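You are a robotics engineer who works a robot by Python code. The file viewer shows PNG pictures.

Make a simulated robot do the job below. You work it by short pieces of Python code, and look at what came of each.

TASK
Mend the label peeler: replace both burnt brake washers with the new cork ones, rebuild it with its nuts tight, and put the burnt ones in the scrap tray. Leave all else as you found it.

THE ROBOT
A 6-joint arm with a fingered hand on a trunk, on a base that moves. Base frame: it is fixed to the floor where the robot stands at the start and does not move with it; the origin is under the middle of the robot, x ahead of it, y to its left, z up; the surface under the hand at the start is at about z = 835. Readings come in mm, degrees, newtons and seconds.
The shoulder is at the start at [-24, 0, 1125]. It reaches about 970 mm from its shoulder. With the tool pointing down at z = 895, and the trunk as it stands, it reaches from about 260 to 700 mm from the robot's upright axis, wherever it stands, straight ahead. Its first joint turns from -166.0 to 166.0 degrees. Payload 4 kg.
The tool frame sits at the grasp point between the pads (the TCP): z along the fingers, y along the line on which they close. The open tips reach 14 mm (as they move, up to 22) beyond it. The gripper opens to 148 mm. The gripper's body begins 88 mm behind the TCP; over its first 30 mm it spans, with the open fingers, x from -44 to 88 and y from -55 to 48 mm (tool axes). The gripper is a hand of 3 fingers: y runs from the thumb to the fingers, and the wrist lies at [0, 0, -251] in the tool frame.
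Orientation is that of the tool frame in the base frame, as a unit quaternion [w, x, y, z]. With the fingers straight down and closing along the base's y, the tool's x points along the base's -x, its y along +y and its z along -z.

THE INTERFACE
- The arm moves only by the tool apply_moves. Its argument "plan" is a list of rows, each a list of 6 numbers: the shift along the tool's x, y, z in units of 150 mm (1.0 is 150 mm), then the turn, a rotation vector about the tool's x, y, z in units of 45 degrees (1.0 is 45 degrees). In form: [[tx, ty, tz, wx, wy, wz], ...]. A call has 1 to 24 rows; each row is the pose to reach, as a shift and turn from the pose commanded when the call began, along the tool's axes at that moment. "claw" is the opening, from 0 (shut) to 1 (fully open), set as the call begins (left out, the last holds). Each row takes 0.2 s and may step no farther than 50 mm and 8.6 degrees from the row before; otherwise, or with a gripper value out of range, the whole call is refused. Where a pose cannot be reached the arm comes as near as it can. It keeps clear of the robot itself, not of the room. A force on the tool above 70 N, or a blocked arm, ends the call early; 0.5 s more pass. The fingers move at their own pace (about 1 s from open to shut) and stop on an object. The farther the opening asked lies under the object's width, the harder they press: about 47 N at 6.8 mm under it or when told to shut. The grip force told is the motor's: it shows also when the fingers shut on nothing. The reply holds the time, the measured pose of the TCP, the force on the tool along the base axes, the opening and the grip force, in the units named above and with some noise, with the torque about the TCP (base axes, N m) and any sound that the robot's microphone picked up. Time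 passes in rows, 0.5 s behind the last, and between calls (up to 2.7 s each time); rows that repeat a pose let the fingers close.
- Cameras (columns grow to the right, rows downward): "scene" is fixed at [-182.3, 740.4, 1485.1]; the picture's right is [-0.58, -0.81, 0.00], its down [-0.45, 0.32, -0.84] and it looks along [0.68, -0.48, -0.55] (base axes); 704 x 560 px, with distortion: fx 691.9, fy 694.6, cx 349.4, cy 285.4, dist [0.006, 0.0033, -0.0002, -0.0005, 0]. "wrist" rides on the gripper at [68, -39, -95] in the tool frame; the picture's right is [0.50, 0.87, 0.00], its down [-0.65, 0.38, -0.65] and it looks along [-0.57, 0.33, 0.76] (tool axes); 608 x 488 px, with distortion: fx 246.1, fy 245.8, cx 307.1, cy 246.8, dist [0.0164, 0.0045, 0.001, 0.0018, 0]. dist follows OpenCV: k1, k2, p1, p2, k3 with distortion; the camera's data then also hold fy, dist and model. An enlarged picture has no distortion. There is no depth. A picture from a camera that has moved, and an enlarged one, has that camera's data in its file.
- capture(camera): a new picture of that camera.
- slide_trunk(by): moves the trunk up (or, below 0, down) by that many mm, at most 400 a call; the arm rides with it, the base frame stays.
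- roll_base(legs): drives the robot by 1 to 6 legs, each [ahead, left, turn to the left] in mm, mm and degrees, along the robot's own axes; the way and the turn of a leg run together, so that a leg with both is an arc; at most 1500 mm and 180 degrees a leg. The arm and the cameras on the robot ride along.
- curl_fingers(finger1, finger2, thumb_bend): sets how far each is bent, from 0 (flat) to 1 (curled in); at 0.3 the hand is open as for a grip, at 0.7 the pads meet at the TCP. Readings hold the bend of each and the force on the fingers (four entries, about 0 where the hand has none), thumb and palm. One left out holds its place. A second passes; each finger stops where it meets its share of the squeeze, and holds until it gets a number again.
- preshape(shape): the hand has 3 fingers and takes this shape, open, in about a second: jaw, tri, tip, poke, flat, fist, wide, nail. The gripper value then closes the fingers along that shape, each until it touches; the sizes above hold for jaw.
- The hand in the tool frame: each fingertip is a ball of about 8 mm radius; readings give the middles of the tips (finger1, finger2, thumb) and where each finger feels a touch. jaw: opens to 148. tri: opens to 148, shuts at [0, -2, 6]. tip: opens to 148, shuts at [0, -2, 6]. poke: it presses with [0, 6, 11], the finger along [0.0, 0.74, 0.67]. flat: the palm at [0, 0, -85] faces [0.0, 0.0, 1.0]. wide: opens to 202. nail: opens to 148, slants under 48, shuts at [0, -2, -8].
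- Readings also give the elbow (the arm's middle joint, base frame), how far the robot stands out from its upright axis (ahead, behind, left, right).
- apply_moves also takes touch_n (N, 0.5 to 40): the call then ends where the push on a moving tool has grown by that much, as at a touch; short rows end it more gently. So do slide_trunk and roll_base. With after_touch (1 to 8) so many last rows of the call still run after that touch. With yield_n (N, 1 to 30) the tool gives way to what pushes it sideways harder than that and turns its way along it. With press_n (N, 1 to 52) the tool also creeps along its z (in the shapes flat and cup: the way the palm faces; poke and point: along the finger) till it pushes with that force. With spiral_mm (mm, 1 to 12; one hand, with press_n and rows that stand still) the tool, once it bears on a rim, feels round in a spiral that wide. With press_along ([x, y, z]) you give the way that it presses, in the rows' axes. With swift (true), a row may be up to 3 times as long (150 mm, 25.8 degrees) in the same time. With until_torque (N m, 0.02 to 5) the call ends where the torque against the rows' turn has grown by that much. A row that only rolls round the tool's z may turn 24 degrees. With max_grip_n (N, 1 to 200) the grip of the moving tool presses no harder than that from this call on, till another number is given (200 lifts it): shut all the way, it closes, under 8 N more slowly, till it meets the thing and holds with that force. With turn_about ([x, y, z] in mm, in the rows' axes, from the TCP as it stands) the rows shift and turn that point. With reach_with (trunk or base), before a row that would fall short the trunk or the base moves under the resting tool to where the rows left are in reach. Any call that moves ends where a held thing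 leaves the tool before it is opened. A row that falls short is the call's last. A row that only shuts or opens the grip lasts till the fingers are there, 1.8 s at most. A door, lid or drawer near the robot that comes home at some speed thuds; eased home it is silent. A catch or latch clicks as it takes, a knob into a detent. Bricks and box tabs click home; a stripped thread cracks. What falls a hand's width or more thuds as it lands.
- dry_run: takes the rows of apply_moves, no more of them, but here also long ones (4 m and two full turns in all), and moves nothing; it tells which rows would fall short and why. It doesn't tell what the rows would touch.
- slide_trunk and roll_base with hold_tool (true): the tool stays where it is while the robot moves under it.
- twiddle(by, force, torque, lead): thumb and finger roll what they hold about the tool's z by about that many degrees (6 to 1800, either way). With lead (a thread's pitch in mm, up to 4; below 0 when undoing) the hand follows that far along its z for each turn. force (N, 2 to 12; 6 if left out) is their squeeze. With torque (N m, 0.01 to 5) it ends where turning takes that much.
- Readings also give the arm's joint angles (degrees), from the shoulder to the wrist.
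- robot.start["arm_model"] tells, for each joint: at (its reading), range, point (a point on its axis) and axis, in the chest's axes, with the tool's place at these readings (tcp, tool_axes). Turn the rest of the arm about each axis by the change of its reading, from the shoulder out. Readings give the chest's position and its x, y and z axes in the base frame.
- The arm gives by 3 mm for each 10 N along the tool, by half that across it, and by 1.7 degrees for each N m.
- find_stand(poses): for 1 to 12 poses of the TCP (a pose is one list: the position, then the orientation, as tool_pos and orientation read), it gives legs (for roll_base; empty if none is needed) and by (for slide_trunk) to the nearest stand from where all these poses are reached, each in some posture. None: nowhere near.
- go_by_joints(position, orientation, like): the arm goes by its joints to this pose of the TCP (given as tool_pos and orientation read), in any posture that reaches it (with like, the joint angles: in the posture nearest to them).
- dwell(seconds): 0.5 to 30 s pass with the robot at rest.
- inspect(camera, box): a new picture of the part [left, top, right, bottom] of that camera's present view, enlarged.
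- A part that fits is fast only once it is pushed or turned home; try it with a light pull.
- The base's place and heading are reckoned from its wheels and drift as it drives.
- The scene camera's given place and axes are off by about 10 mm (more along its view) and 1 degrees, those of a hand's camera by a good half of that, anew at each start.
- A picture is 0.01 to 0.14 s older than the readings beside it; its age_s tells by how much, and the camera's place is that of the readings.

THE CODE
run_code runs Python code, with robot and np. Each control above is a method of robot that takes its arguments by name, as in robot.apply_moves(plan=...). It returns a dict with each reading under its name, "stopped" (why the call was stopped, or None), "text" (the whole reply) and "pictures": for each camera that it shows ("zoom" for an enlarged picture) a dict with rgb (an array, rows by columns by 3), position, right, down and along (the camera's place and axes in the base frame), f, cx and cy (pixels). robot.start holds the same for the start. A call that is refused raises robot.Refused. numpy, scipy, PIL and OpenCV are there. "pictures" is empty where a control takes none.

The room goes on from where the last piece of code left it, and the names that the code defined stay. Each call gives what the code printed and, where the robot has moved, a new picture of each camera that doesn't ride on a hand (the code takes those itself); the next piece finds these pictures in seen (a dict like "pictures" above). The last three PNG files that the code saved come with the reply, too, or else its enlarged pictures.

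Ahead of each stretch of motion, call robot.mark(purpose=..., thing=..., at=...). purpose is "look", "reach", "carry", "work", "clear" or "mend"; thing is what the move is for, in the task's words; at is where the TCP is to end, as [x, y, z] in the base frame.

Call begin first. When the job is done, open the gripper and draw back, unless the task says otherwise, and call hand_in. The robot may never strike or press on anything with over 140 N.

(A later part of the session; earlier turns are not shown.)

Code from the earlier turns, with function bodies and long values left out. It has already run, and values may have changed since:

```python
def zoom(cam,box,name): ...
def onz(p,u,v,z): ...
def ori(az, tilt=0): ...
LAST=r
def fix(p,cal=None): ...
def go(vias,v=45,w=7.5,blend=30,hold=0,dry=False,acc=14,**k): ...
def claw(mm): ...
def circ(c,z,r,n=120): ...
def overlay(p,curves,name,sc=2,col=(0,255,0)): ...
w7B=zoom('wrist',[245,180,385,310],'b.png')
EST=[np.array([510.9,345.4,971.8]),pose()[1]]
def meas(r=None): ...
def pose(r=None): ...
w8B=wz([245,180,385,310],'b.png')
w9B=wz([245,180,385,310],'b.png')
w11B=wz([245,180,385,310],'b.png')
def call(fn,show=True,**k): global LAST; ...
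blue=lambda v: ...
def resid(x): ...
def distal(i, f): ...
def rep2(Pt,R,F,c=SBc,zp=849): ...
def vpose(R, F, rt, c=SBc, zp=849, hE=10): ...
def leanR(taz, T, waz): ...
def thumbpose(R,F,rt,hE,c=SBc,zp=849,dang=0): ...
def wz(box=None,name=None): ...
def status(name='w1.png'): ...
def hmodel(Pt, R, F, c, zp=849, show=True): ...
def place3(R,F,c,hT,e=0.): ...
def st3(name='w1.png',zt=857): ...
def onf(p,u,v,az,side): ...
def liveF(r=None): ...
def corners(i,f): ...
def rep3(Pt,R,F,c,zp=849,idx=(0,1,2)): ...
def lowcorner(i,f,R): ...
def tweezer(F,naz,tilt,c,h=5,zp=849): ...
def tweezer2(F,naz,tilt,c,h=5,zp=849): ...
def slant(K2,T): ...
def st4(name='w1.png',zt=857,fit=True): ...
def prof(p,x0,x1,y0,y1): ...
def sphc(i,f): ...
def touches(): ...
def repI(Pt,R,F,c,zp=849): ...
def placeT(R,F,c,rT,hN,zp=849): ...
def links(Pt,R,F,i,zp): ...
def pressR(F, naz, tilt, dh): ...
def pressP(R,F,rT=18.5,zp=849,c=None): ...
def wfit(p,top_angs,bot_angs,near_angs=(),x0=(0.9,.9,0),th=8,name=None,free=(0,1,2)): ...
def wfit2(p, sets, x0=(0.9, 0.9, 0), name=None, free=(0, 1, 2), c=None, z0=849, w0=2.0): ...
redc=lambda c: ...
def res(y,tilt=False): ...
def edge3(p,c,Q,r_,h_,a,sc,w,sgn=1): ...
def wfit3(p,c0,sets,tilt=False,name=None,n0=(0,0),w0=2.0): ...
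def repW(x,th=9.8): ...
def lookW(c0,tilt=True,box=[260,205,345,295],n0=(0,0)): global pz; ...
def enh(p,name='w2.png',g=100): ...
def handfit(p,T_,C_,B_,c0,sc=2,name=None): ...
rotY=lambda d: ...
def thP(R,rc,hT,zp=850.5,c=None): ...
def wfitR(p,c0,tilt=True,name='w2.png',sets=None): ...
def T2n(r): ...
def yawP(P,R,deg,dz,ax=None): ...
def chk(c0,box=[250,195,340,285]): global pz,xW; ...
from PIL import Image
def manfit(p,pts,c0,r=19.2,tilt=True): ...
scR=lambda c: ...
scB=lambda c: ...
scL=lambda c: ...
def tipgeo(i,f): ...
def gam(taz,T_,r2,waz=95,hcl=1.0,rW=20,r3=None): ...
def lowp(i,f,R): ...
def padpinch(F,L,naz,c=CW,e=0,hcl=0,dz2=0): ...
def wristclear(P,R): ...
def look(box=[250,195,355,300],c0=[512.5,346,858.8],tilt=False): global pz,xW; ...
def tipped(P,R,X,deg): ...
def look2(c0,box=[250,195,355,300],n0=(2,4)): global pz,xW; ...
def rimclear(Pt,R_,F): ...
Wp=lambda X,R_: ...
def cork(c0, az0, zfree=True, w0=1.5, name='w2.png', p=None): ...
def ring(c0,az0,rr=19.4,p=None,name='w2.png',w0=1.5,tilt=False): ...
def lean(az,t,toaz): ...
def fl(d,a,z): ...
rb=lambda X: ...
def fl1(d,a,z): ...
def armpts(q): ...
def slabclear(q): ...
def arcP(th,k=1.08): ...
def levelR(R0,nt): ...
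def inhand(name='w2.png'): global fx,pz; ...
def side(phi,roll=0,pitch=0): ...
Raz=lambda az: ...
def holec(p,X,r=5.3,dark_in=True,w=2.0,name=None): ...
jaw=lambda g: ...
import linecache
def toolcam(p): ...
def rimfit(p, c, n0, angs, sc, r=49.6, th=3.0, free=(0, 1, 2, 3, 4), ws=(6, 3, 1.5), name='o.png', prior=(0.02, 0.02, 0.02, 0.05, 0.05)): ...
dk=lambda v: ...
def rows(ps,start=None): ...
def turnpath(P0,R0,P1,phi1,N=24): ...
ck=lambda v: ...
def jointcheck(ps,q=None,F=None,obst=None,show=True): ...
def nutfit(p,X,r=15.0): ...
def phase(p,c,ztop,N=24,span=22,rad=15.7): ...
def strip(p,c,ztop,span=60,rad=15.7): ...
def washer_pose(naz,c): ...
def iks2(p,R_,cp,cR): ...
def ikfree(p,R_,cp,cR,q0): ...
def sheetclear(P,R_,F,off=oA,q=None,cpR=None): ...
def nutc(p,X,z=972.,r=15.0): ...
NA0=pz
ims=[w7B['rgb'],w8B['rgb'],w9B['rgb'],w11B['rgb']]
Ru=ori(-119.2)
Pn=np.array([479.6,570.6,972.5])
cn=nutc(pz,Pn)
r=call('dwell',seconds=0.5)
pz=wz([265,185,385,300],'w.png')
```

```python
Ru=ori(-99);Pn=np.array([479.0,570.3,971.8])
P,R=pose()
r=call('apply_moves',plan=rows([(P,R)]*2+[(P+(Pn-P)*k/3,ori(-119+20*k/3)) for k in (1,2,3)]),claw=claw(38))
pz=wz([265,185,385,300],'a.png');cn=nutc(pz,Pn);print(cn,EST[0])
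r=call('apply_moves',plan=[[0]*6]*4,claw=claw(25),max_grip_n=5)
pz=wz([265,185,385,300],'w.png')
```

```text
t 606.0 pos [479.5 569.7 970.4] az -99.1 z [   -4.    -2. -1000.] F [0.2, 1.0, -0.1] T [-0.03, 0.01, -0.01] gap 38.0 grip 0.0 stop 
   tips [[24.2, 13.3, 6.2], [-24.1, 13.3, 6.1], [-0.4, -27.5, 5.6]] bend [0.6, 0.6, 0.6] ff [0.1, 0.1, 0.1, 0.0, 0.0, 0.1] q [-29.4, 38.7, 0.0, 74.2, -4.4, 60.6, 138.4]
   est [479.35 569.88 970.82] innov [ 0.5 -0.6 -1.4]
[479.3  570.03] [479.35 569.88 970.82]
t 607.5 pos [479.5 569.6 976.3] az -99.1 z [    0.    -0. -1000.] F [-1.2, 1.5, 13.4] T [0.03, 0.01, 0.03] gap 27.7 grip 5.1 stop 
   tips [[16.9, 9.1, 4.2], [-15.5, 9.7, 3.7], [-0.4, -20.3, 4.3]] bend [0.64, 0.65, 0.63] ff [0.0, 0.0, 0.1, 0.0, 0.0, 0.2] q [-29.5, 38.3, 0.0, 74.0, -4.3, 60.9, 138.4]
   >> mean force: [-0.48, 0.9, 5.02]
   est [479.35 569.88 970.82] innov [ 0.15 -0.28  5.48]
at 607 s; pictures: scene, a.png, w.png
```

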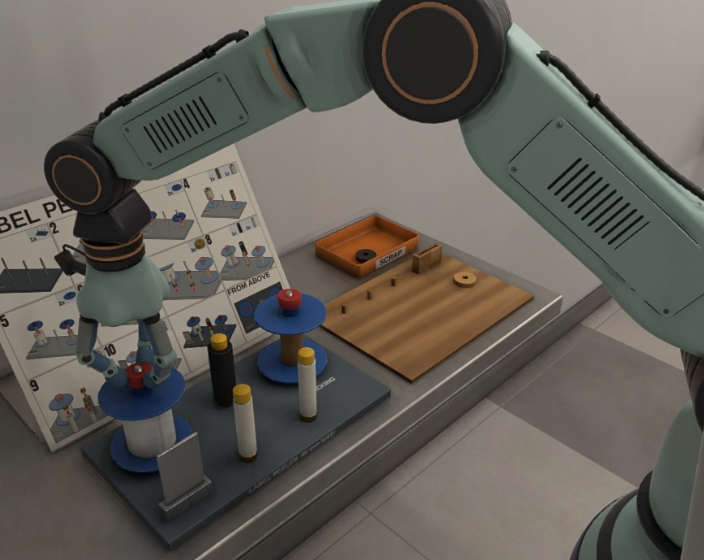

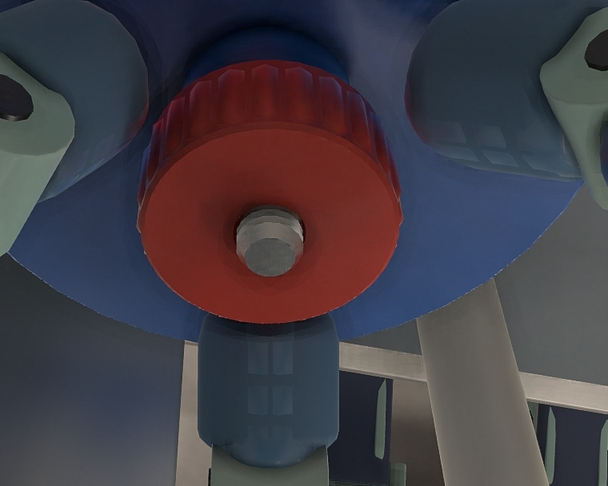

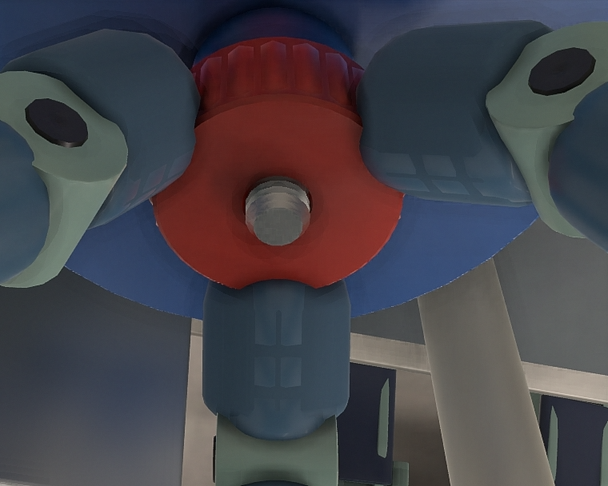

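```python
print(LAST['text'])
zs=zoom('scene',[108,345,172,400],'z.png')
P,R=meas()
tips=[P+R@np.array(t) for t in LAST['fingertips']];print(tips)
offA=np.array([479.3-476.1,570-572.2,0])
overlay(zs,[circ([476.1,572.2],972,15),circ([476.1,572.2],958,15.7)]+[np.array([t-offA]) for t in tips],'o.png',sc=1)
```

```text
clock: 607.5
tool_pos: [479.5, 569.6, 976.3]
orientation: [0.0, 0.997, -0.079, 0.0]
contact_force: [-1.2, 1.5, 13.4]
mean force: [-0.48, 0.9, 5.02]
torque: [0.03, 0.01, 0.03]
finger_gap: 27.7
finger_force: 5.1
shape: jaw
bend: [0.64, 0.65, 0.63]
finger forces: [0.0, 0.0, 0.1, 0.0, 0.0, 0.2]
fingertips: [[16.9, 9.1, 4.2], [-15.5, 9.7, 3.7], [-0.4, -20.3, 4.3]]
joint angles: [-29.5, 38.3, 0.0, 74.0, -4.3, 60.9, 138.4]
elbow: [228.2, 368.5, 1362.2]
joints allow a turn about the tool's z of: [30.0, -310.0]
trunk travel left (down, up): [-273.0, 44.0]
robot x, y, heading: [12.5, 206.8, 7.8]
stands out: [617.0, 280.0, 357.0, 260.0]
chest position: [-44.1, 199.6, 1127.5]
chest axes: [[0.9814, 0.1385, -0.1332], [-0.1397, 0.9902, 0.0003], [0.1319, 0.0183, 0.9911]]
[array([494.76, 557.95, 972.1 ]), array([462.67, 562.46, 972.6 ]), array([482.3 , 589.71, 972.  ])]
at 607 s; pictures: z.png, o.png
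```

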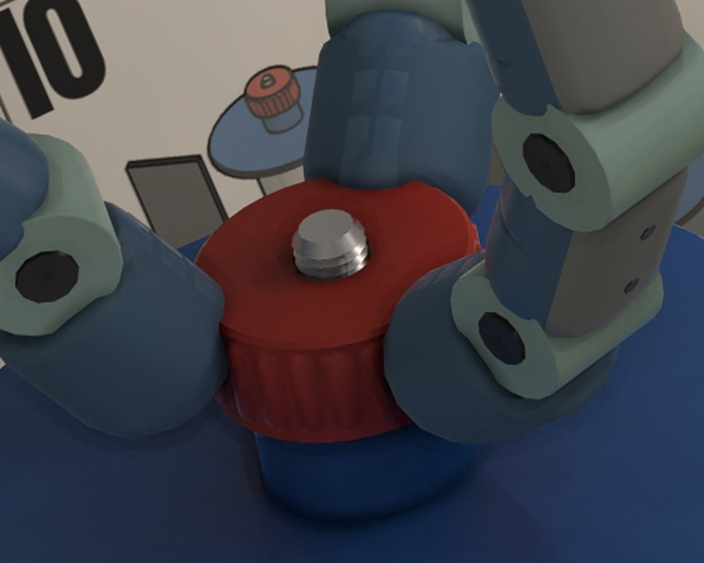

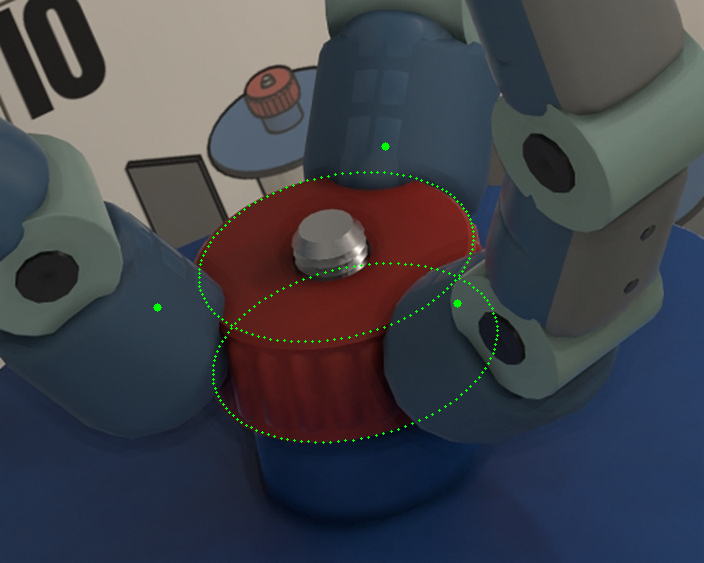

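```python
Pn=np.array([479.3,570.0,967.0])
P,R=pose()
r=call('apply_moves',plan=rows([(P,R)]*2+[(P+(Pn-P)*k/2,Ru) for k in (1,2)]),claw=claw(38))
r=call('apply_moves',plan=[[0]*6]*4,claw=claw(25),max_grip_n=5)
pz=wz([265,185,385,300],'w.png')
zs=zoom('scene',[108,345,172,400],'z.png')
```

```text
t 609.6 pos [479.1 568.2 967.2] az -99.1 z [    0.    -0. -1000.] F [0.5, 0.0, 0.4] T [0.01, 0.01, 0.05] gap 40.0 grip 0.1 stop 
   tips [[23.9, 14.2, 5.1], [-23.0, 14.2, 5.8], [-0.3, -27.1, 5.3]] bend [0.6, 0.6, 0.59] ff [0.0, 0.1, 0.0, 0.0, 0.0, 0.0] q [-29.4, 38.7, 0.0, 74.9, -4.4, 59.6, 138.4]
   est [479.16 568.74 967.14] innov [-0.2 -1.8  0.2]
t 611.5 pos [479.8 568.5 972.4] az -98.8 z [    4.     4. -1000.] F [-2.3, 1.8, 17.7] T [0.09, 0.03, 0.06] gap 28.4 grip 5.0 stop 
   tips [[18.2, 10.3, 4.2], [-15.4, 8.9, 3.5], [-0.3, -19.4, 5.4]] bend [0.64, 0.66, 0.62] ff [0.1, 0.0, 0.0, 0.0, 0.0, 0.0] q [-29.4, 38.3, 0.0, 74.7, -4.3, 60.0, 138.3]
   >> mean force: [-0.47, 0.44, 4.93]
   est [479.16 568.74 967.14] innov [ 0.64 -0.24  5.26]
at 611 s; pictures: scene, w.png, z.png
```

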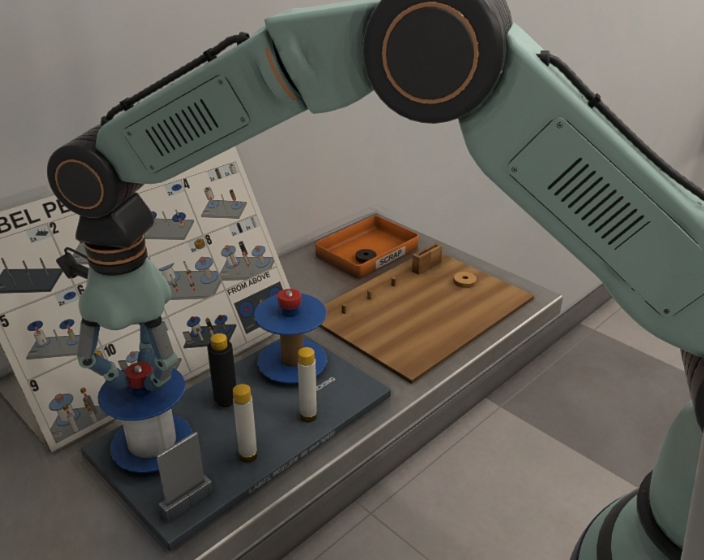

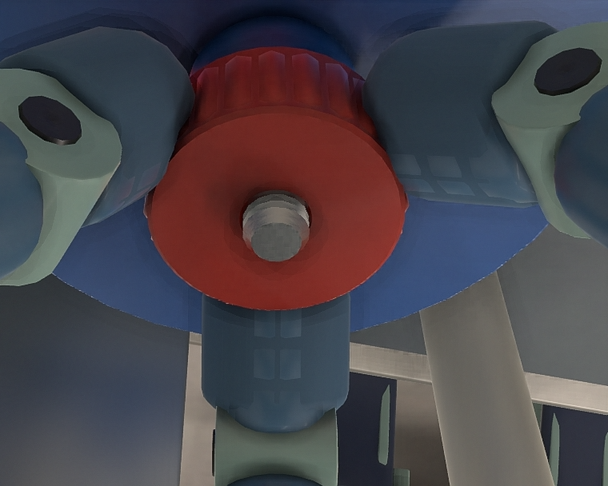

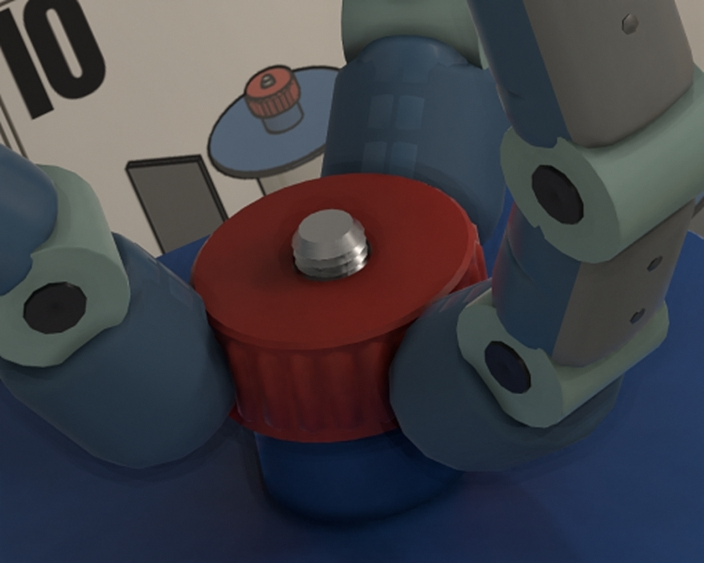

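```python
for i in range(2):
    r=call('dwell',seconds=0.5)
    if abs(r['contact_force'][2])>25: break
pz=wz([265,185,385,300],'w.png')
zs=zoom('scene',[108,345,172,400],'z.png')
```

```text
t 612.0 pos [479.8 568.5 972.6] az -98.8 z [    4.     4. -1000.] F [-1.5, 0.0, 14.3] T [0.05, 0.05, 0.05] gap 28.4 grip 4.8 stop 
   tips [[18.2, 10.3, 4.2], [-15.4, 8.9, 3.5], [-0.3, -19.4, 5.4]] bend [0.64, 0.66, 0.62] ff [0.5, 0.7, 0.1, 0.0, 0.5, 0.0] q [-29.4, 38.3, 0.0, 74.7, -4.3, 60.0, 138.3]
   >> mean force: [-0.85, 1.4, 14.07]
   >> touch: [[14.8, 7.9, 3.9], [-10.9, 6.9, 3.6], [0.1, -15.5, 5.0]]
   est [479.16 568.74 967.14] innov [ 0.64 -0.24  5.46]
t 612.5 pos [479.9 568.5 972.6] az -98.8 z [    4.     4. -1000.] F [-1.8, 1.8, 19.0] T [0.08, -0.05, 0.05] gap 28.4 grip 5.3 stop 
   tips [[18.2, 10.3, 4.2], [-15.4, 8.9, 3.5], [-0.3, -19.4, 5.4]] bend [0.64, 0.66, 0.62] ff [0.1, 0.0, 0.0, 0.1, 0.1, 0.0] q [-29.4, 38.3, 0.0, 74.7, -4.3, 60.0, 138.3]
   >> mean force: [-1.75, 1.4, 14.48]
   est [479.16 568.74 967.14] innov [ 0.74 -0.24  5.46]
at 612 s; pictures: scene, w.png, z.png
```

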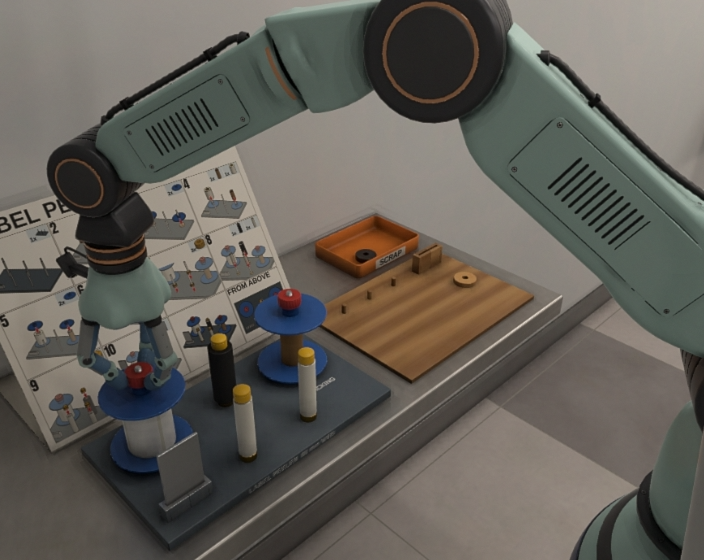

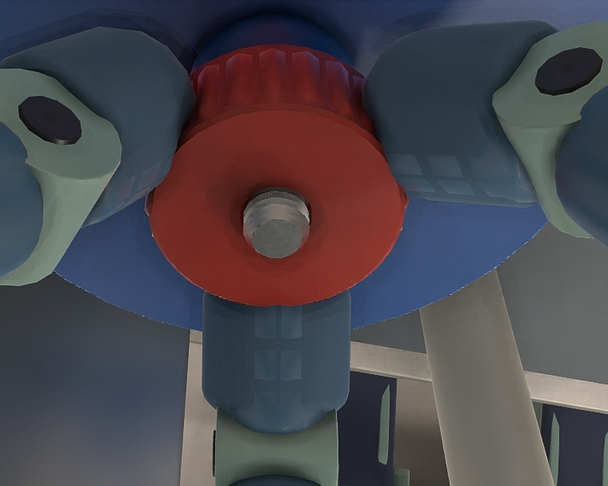

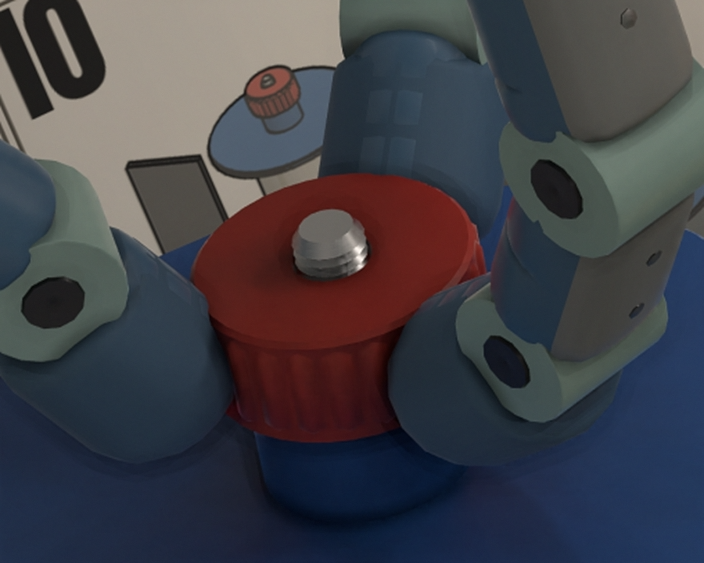

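```python
robot.mark(purpose='work',thing='nut of the label reel',at=[479.3,569.5,970.])
P,R=pose()
pl=[[0,0,-1/150,0,0,0],[0,0,-2/150,0,0,0],[0,0,-3/150,0,0,0]]+[[0,0,-3/150,0,0,-a/45] for a in (4,10,18,27,36,45,54,60)]
ph0=strip(zs,np.r_[476.1,572.2],972)
r=call('apply_moves',plan=pl,claw=0,max_grip_n=22,until_torque=.8)
pz=wz([265,185,385,300],'w.png')
zs=zoom('scene',[108,345,172,400],'z.png')
```

```text
t 615.4 pos [471.2 564.7 976.3] az -38.7 z [   -3.    -4. -1000.] F [-25.0, -11.4, 24.8] T [-0.23, 0.54, 0.21] gap 18.9 grip 22.0 stop 
   tips [[-8.1, 4.3, -6.2], [-7.9, -6.6, -3.2], [-0.5, -7.3, -0.8]] bend [0.78, 0.74, 0.66] ff [0.1, 0.0, 0.0, 0.0, 0.0, 0.0] q [-29.5, 37.8, 0.0, 75.4, -4.4, 60.6, 78.2]
   est [479.16 568.74 970.14] innov [-7.96 -4.04  6.16]
at 616 s; pictures: scene, w.png, z.png
```

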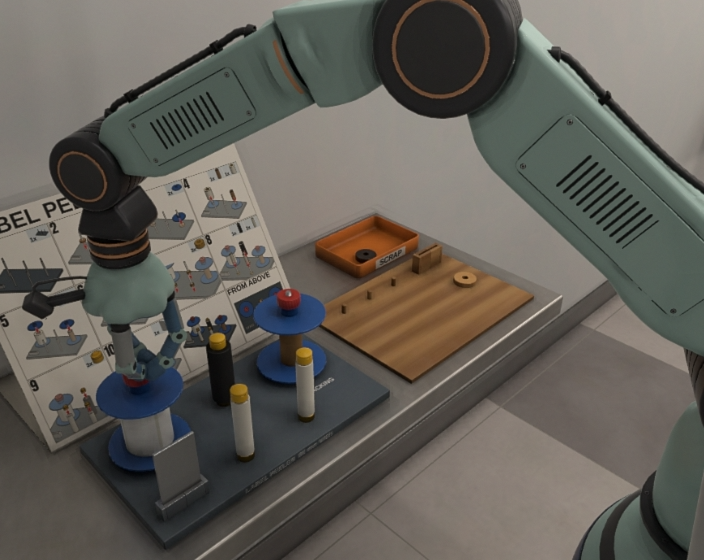

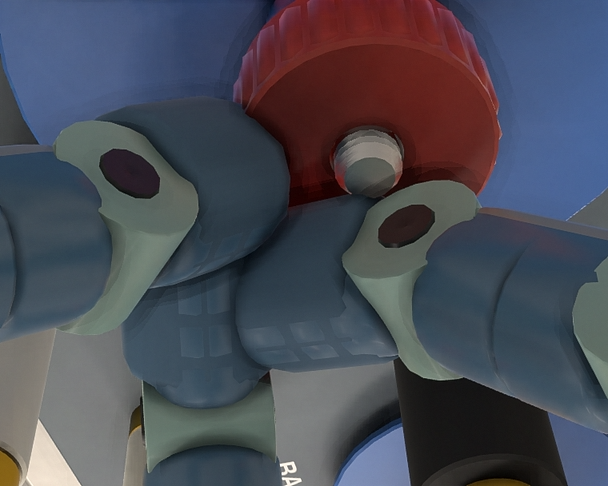

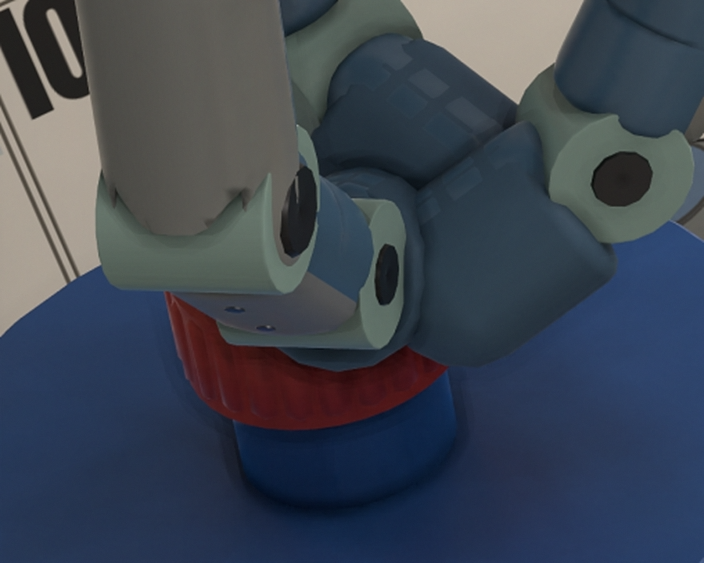

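```python
robot.mark(purpose='mend',thing='nut of the label reel',at=[474.,566.,1004.])
P,R=pose()
r=call('apply_moves',plan=rows([([475,566.5,975],R),([473,565.5,983],R),([473,565.5,992],R),([474,566,1000],R)]))
r=call('apply_moves',plan=rows([([476,568,1004],R)]*2),claw=claw(46))
pz=wz([230,130,410,310],'w.png')
zs=zoom('scene',[90,335,190,420],'z.png')
zb=zoom('scene',[255,270,325,335],'a.png')
```

```text
t 616.7 pos [476.5 565.8 985.1] az -38.7 z [    4.    -3. -1000.] F [-1.5, -7.7, 4.2] T [-0.25, 0.05, 0.0] gap 33.2 grip 22.1 stop stopped in row 3: the held thing left the tool; the commanded pose is now the measured one
   tips [[-5.5, -10.9, -5.3], [1.3, -0.5, 0.3], [0.8, -39.6, 4.7]] bend [0.79, 0.75, 0.52] ff [0.0, 16.0, 0.0, 0.0, 0.0, 0.0] q [-29.5, 37.1, 0.0, 74.7, -4.7, 61.5, 78.2]
   >> touch: [-, [3.7, 1.7, 5.5], -]
   est [476.5 565.8 985.1] innov None
t 617.7 pos [ 475.9  568.7 1000.9] az -39.2 z [    4.    -3. -1000.] F [-0.2, -0.5, 0.3] T [-0.05, 0.0, -0.03] gap 44.3 grip 0.1 stop 
   tips [[26.0, 13.6, 5.8], [-24.6, 14.7, 6.1], [0.0, -29.6, 6.1]] bend [0.58, 0.58, 0.58] ff [0.0, 0.0, 0.1, 0.0, 0.0, 0.0] q [-29.8, 36.2, 0.0, 73.4, -4.6, 63.6, 78.9]
   est [ 475.93  568.49 1001.83] innov [-0.1  0.7 -3.1]
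at 618 s; pictures: scene, w.png, z.png, a.png
```

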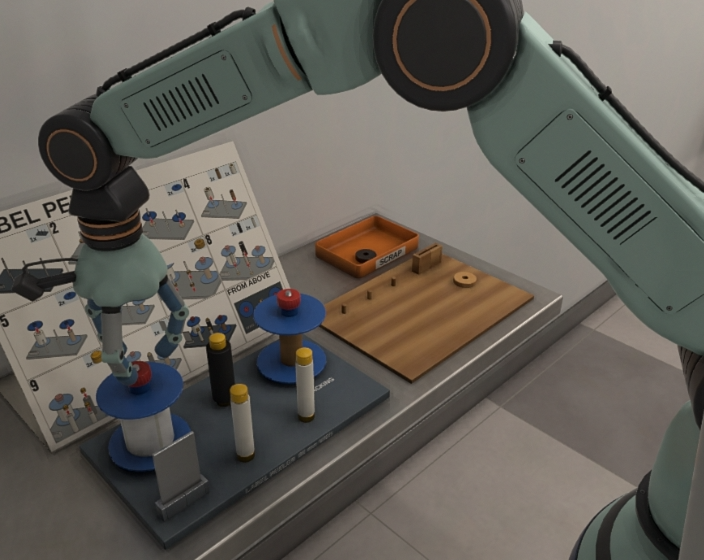

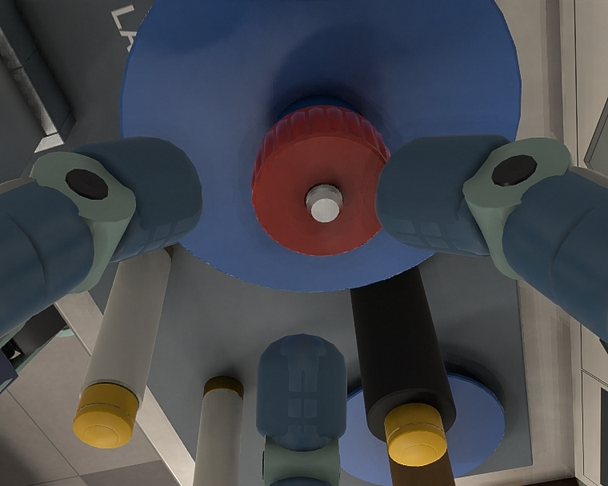

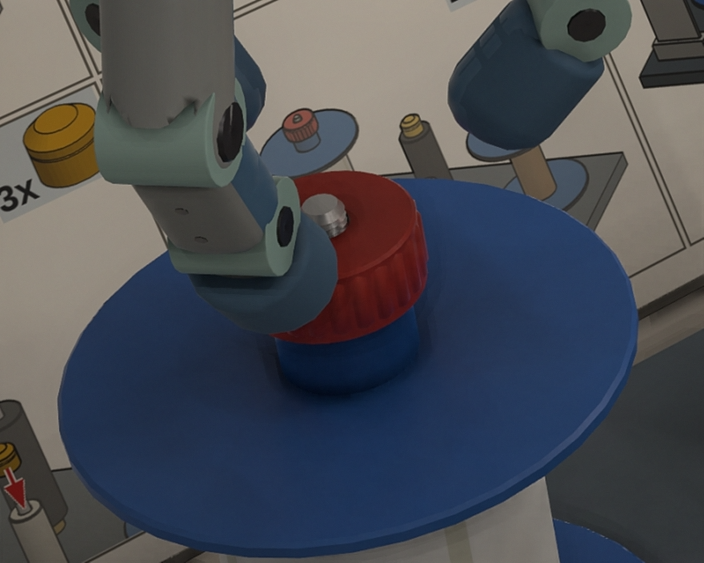

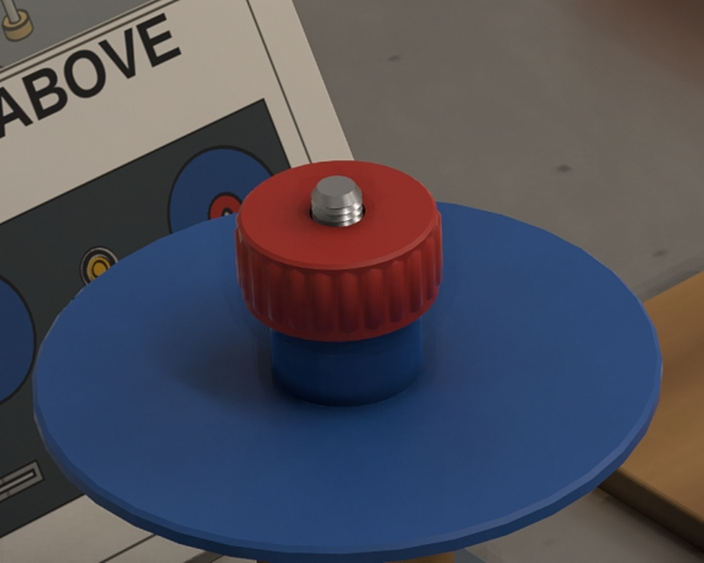

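```python
P,R=pose()
pz=wz([275,160,385,260],None)
cn=nutc(pz,[478,575]);print('nut A (wrist)',cn)
overlay(pz,[circ(cn,972,15),circ(cn,976.3,2.9,30),circ(P,972,1,8)],'o.png',sc=1)
zs=robot.inspect(camera='scene',box=[90,345,195,435])['pictures']['zoom']
xa,ns,m,k=rimfit(zs,np.r_[477,575,940.85],(-.35,.55),np.r_[np.arange(-130,-30,4),np.arange(60,200,4)],blue,free=(0,1),ws=(4,2,1.5),name='o2.png',prior=(.002,.002,.002,.002,.002));print('A',xa,m,k)
zs=robot.inspect(camera='scene',box=[240,270,340,360])['pictures']['zoom']
xb,ns,m,k=rimfit(zs,np.r_[511.2,347,942.11],(-.13,.52),np.r_[np.arange(-130,-60,4),np.arange(0,200,4)],blue,free=(0,1),ws=(4,2,1.5),name=None,prior=(.002,.002,.002,.002,.002));print('B',xb,m,k)
print('ridge phase world: before',[(np.degrees(np.arctan2(*(fix(q_)['position'][:2]-c_)[[1,0]]))+phase(q_,c_,972)[1][1])%15 for q_,c_ in ((NA0,np.r_[480.16,570.0]),(pz,cn))])
```

```text
nut A (wrist) [481.08 573.71]
A [479.77 573.64 940.85  -0.35   0.55] 0.11 60
B [510.35 346.36 942.11  -0.13   0.52] 0.12 68
ridge phase world: before [np.float64(7.58549700132238), np.float64(5.80963432483145)]
at 618 s; pictures: o.png, o2.png
```

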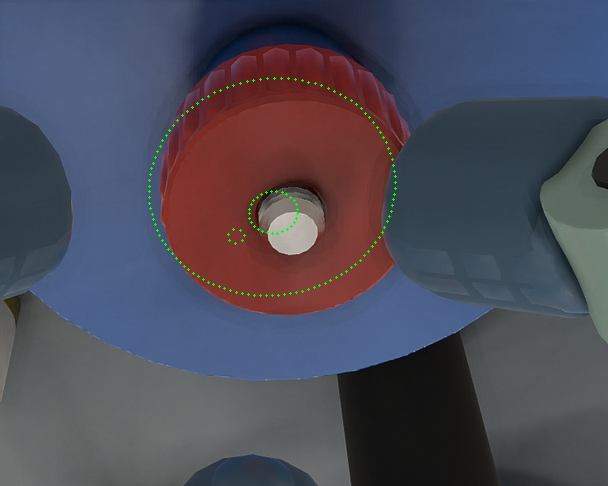

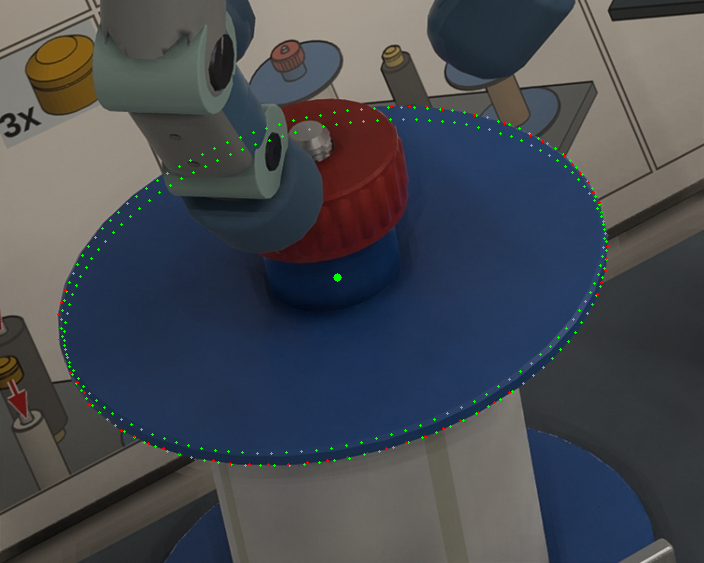

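```python
f=fix(pz);cn=onz(f,293,233,976.3)[:2];print(cn);cn=nutc(pz,cn);print(cn)
SA=cn.copy()
robot.mark(purpose='reach',thing='nut of the label reel',at=[float(SA[0]),float(SA[1]),970.])
P,R=pose();az=np.degrees(np.arctan2(R[1,1],R[0,1]));Ru=ori(-70)
r=go([(np.r_[SA,992],ori(-55),5),(np.r_[SA,970],Ru)],v=10,w=7.5,acc=6,claw=claw(42),show=False)
pz=wz([265,185,385,300],'a.png');cn=nutc(pz,SA);print(cn,EST[0])
r=call('apply_moves',plan=[[0]*6]*4,claw=claw(26),max_grip_n=6)
pz=wz([265,185,385,300],'w.png')
```

```text
[483.14 570.43]
[483.02 570.33]
[481.39 570.16] [483.01 570.12 970.32]
t 621.2 pos [481.7 569.2 974.8] az -70.1 z [    3.     9. -1000.] F [-4.4, -3.5, 10.9] T [0.07, -0.09, 0.15] gap 27.6 grip 5.6 stop 
   tips [[16.6, 7.7, 4.3], [-14.9, 9.7, 4.2], [0.5, -18.5, 4.9]] bend [0.64, 0.65, 0.63] ff [0.0, 0.0, 0.0, 0.1, 0.1, 0.0] q [-29.2, 39.0, 0.0, 73.0, -4.0, 61.1, 109.0]
   >> mean force: [-1.75, -1.11, 5.27]
   est [483.01 570.12 970.32] innov [-1.31 -0.92  4.48]
at 621 s; pictures: scene, a.png, w.png
```

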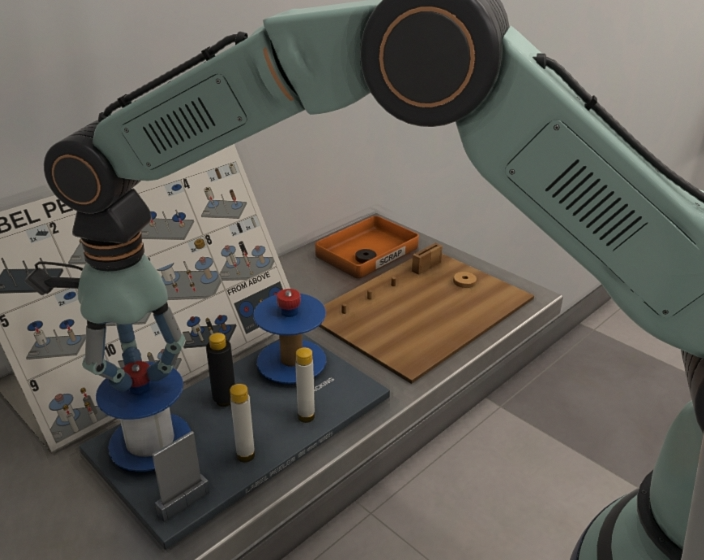

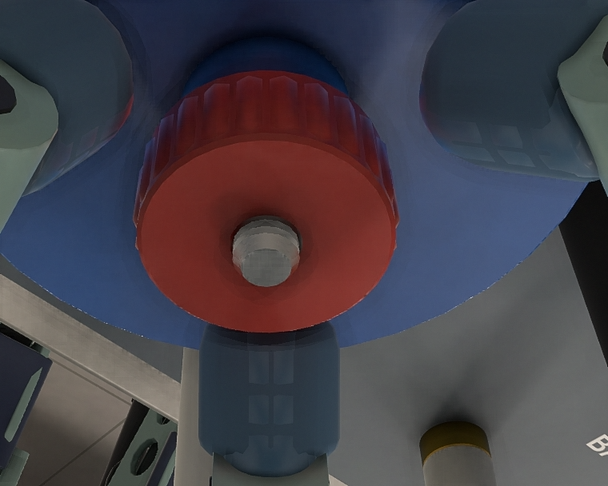

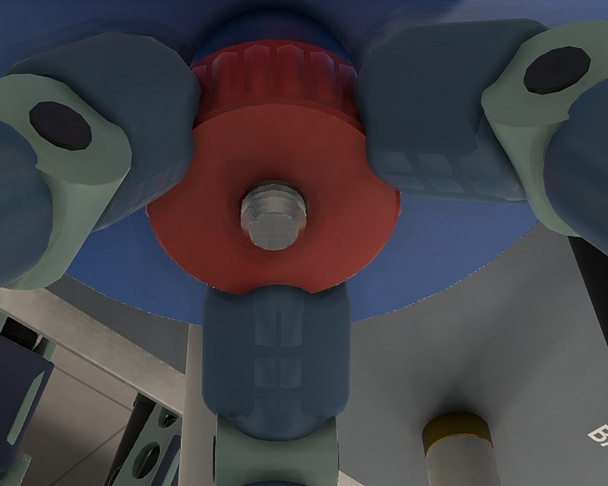

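```python
Ru=ori(-100);Pn=np.array([481.8,570.1,969.5])
P,R=pose()
r=call('apply_moves',plan=rows([(P,R)]*2+[(P+(Pn-P)*k/4,ori(-70-30*k/4)) for k in (1,2,3,4)]),claw=claw(44))
pz=wz([265,185,385,300],None);cn=nutc(pz,Pn);print(cn,EST[0]);NA1=(pz,cn)
P,R=pose();d=R.T@np.r_[(cn-P[:2])*.7,0]/150
robot.mark(purpose='work',thing='nut of the label reel',at=[float(cn[0]),float(cn[1]),970.])
r=call('apply_moves',plan=[[float(d[0]),float(d[1]),0,0,0,0]]*3,claw=claw(13),max_grip_n=25)
pz=wz([265,185,385,300],'w.png')
zs=zoom('scene',[106,343,170,398],'z.png')
```

```text
t 624.0 pos [482.3 571.6 968.1] az -100.4 z [    3.     6. -1000.] F [-1.1, -0.1, -0.5] T [0.02, -0.01, -0.02] gap 43.8 grip 0.0 stop 
   tips [[25.3, 14.3, 5.8], [-25.4, 15.1, 6.3], [-0.4, -29.6, 5.8]] bend [0.58, 0.58, 0.58] ff [0.0, 0.1, 0.0, 0.1, 0.0, 0.0] q [-29.2, 39.2, 0.0, 73.4, -4.2, 60.4, 139.3]
   est [482.15 571.15 968.52] innov [ 0.5  1.5 -1.4]
[482.57 571.02] [482.15 571.15 968.52]
t 625.4 pos [481.8 572.  970.5] az -99.9 z [    2.     4. -1000.] F [-5.2, 1.0, 2.9] T [0.01, -0.11, 0.13] gap 21.1 grip 24.5 stop 
   tips [[16.7, 6.4, 4.4], [-10.8, 10.7, 4.5], [0.4, -16.4, 5.5]] bend [0.65, 0.67, 0.65] ff [23.1, 22.7, 0.0, 0.0, 22.9, 0.0] q [-29.3, 39.1, 0.0, 73.4, -4.2, 60.5, 139.0]
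   >> mean force: [-5.29, 0.89, 5.19]
   >> touch: [[16.1, 5.8, 5.1], [-10.7, 9.7, 3.9], [-0.5, -15.0, 4.9]]
   est [482.44 571.06 968.52] innov [-0.64  0.94  1.98]
at 625 s; pictures: scene, w.png, z.png
```

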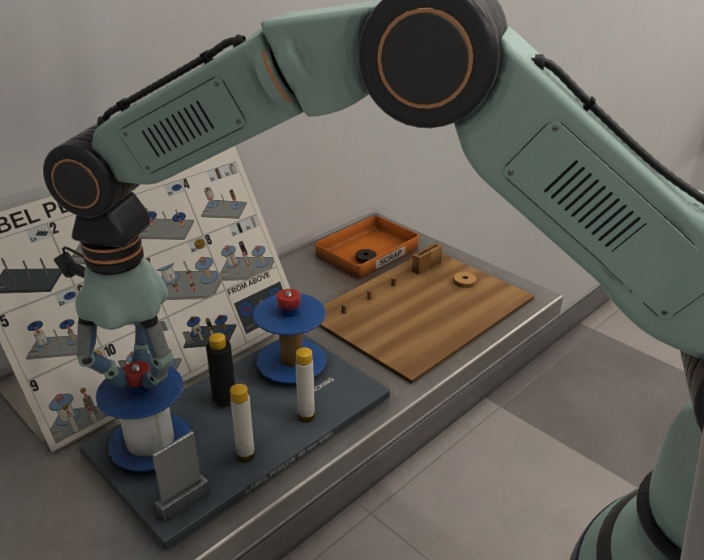

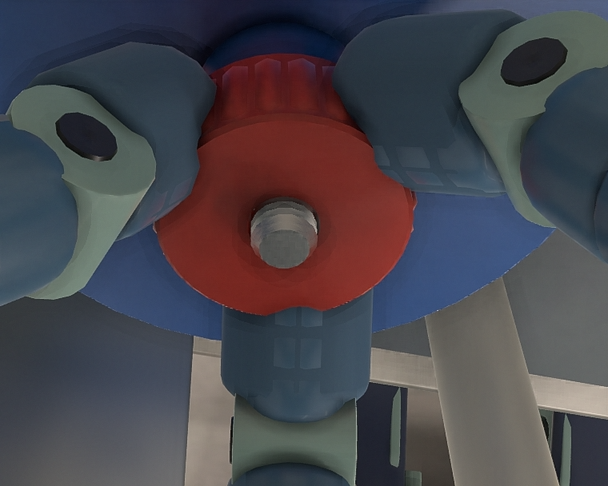

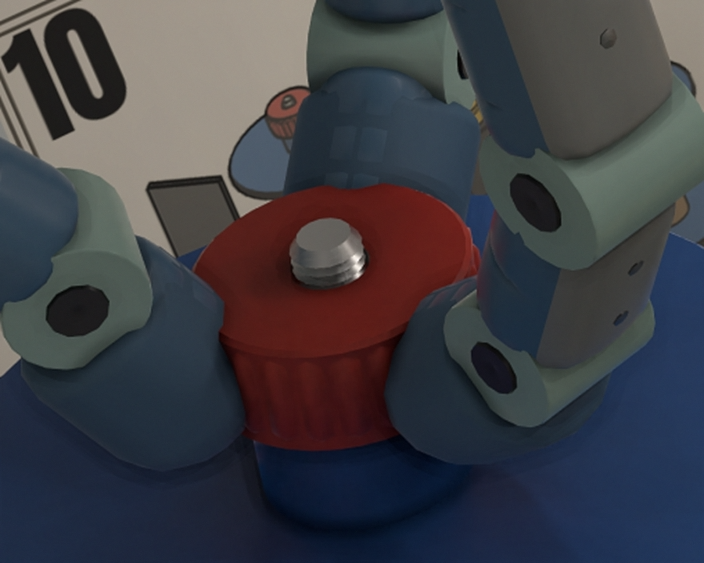

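```python
zs0=zs
pl=[[0,0,0,0,0,-a/45] for a in (4,10,17,24,30,35)]
r=call('apply_moves',plan=pl,until_torque=.9)
pz=wz([265,185,385,300],'w.png')
zs=zoom('scene',[106,343,170,398],'z.png')
CA=np.array([479.0,573.6,976])
Image.fromarray(np.vstack([strip(zs0,CA,972),strip(zs,CA,972)])).save('a.png')
```

```text
t 627.0 pos [486.5 571.7 971.7] az -65.3 z [    1.     4. -1000.] F [8.0, 3.7, 4.6] T [0.02, 0.2, -0.18] gap 19.0 grip 24.7 stop 
   tips [[5.1, 13.4, 3.1], [-20.9, -1.3, 5.5], [0.4, -16.4, 5.5]] bend [0.7, 0.65, 0.65] ff [0.0, 0.0, 0.0, 0.0, 0.0, 0.0] q [-29.2, 39.6, 0.0, 72.3, -4.2, 61.1, 104.3]
   est [482.44 571.06 968.52] innov [4.06 0.64 3.18]
at 627 s; pictures: scene, w.png, z.png, a.png
```

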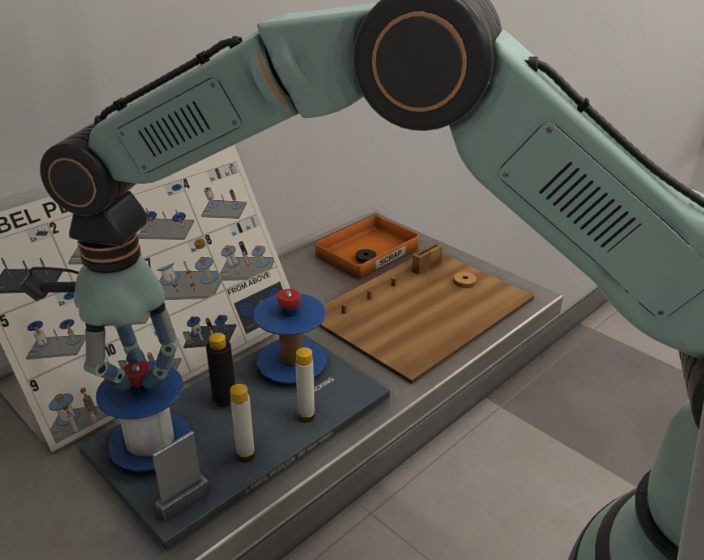

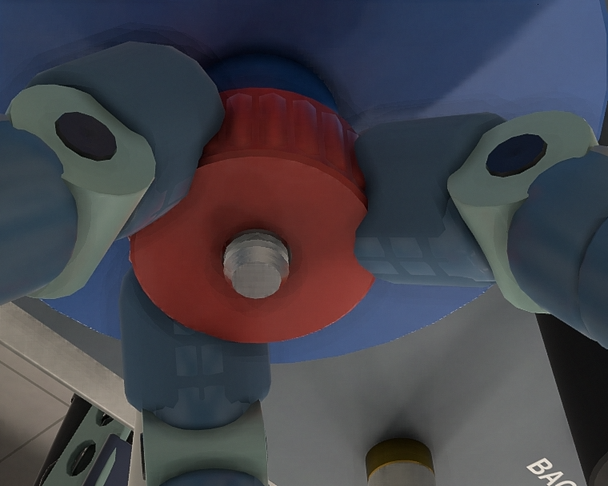

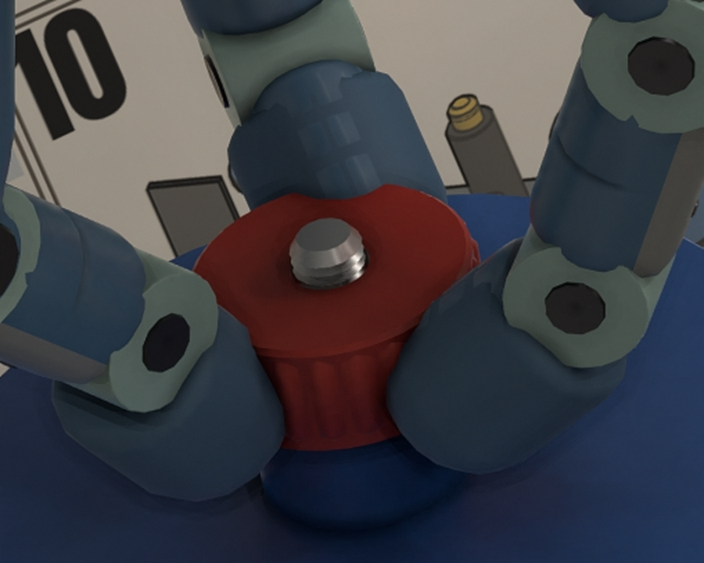

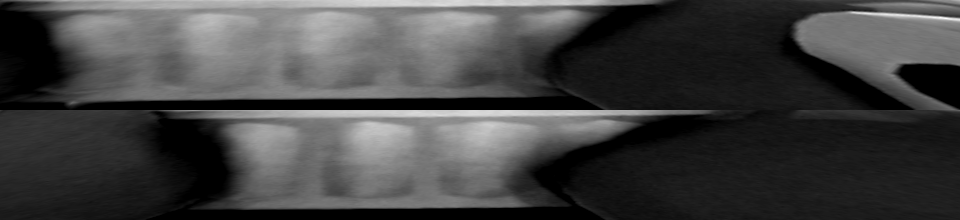

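```python
zs0=zs
P,R=pose();d=R.T@np.array([2.5,1.0,0])/150
pl=[[float(d[0]*s),float(d[1]*s),0,0,0,-a/45] for s,a in ((.6,3),(1,8),(1,14),(1,20))]
r=call('apply_moves',plan=pl,until_torque=.7)
pz=wz([265,185,385,300],'w.png')
zs=zoom('scene',[106,343,170,398],'z.png')
Image.fromarray(np.vstack([strip(zs0,CA,972),strip(zs,CA,972)])).save('a.png')
```

```text
t 628.3 pos [487.7 580.4 970.9] az -45.3 z [   10.    13. -1000.] F [10.2, 21.5, 11.4] T [-0.17, 0.87, -0.19] gap 16.9 grip 24.4 stop 
   tips [[1.7, 15.4, 1.4], [-8.0, -16.5, -5.6], [0.6, -12.5, 2.6]] bend [0.71, 0.76, 0.65] ff [19.3, 0.0, 0.0, 0.0, 33.7, 0.0] q [-29.4, 39.8, 0.0, 71.7, -4.0, 61.0, 84.6]
   >> touch: [[0.1, 14.9, 2.1], -, [-2.3, -13.8, -0.4]]
   est [484.94 572.06 968.53] innov [2.76 8.34 2.37]
at 629 s; pictures: scene, w.png, z.png, a.png
```

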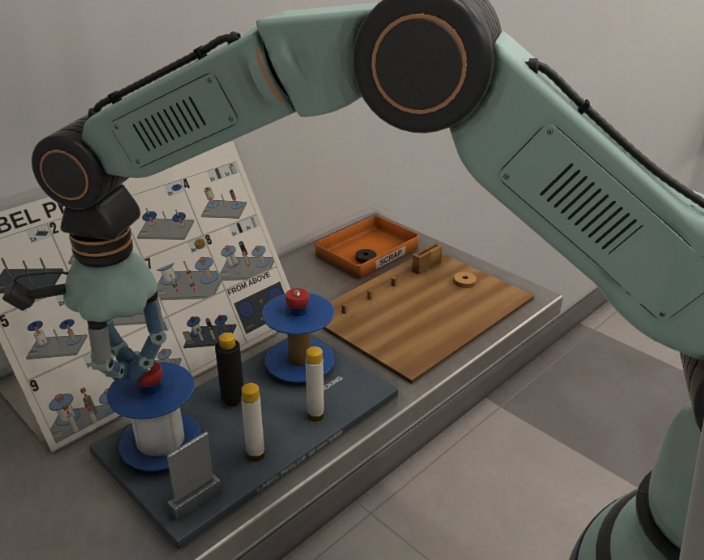

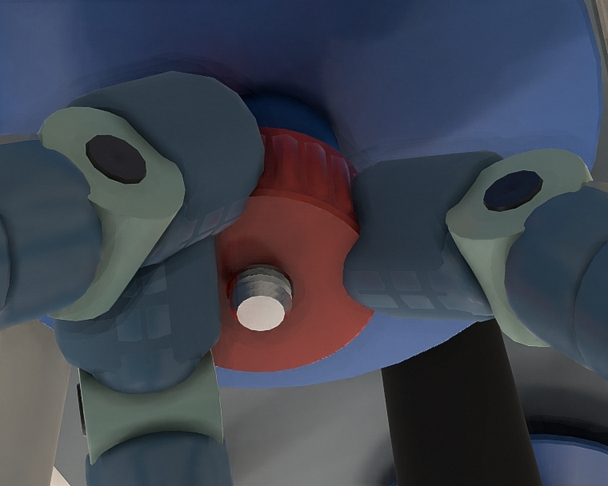

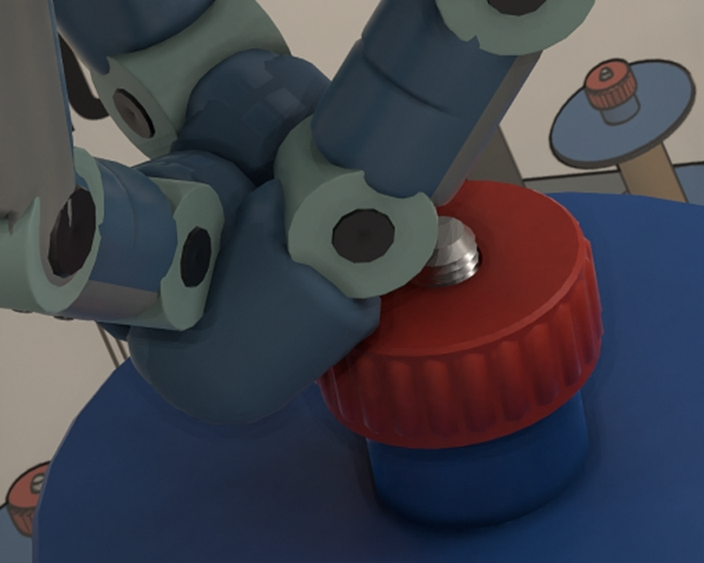

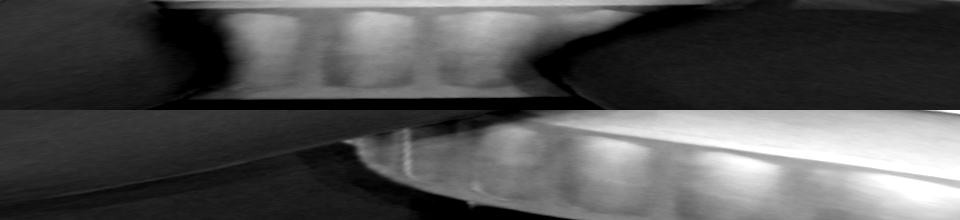

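```python
robot.mark(purpose='mend',thing='nut of the label reel',at=[488.,581.,1003.])
P,R=pose()
r=call('apply_moves',plan=rows([([487.5,579,971],R),([489,583,975],R),([489,584,985],R),([488,582,998],R)]),claw=claw(17),max_grip_n=3)
print(r['stopped'])
P,R=pose()
if P[2]<992: r=call('apply_moves',plan=rows([(np.r_[P[:2],(P[2]+1000)/2],R),(np.r_[P[:2],1000],R)]))
r=call('apply_moves',plan=rows([([484,570,1003],R),([482,562,1004],R)]),claw=claw(46))
pz=wz([230,130,410,310],'w.png')
zs=zoom('scene',[100,335,200,420],'z.png')
```

```text
t 630.3 pos [490.2 581.8 998.1] az -45.0 z [    1.     3. -1000.] F [0.7, 0.2, -0.2] T [0.02, 0.0, -0.01] gap 16.7 grip 0.1 stop 
   tips [[14.2, 7.5, 6.2], [-14.9, 8.2, 6.1], [0.4, -16.7, 5.7]] bend [0.65, 0.65, 0.66] ff [0.0, 0.1, 0.0, 0.0, 0.2, 0.0] q [-29.9, 39.4, 0.0, 67.9, -4.2, 65.9, 84.5]
   est [489.54 581.86 998.07] innov [ 2.2 -0.2  0.1]
None
t 631.1 pos [ 482.4  561.4 1004.2] az -45.0 z [    3.     3. -1000.] F [-0.2, 0.2, -0.5] T [0.01, 0.0, 0.03] gap 45.2 grip 0.0 stop 
   tips [[26.8, 15.1, 6.1], [-26.7, 15.1, 6.7], [-0.7, -31.1, 6.0]] bend [0.58, 0.58, 0.58] ff [0.0, 0.0, 0.0, 0.0, 0.0, 0.1] q [-28.8, 36.0, 0.0, 73.1, -4.1, 64.0, 83.5]
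   est [ 482.16  561.76 1004.08] innov [ 0.4 -0.6  0.2]
at 631 s; pictures: scene, w.png, z.png
```

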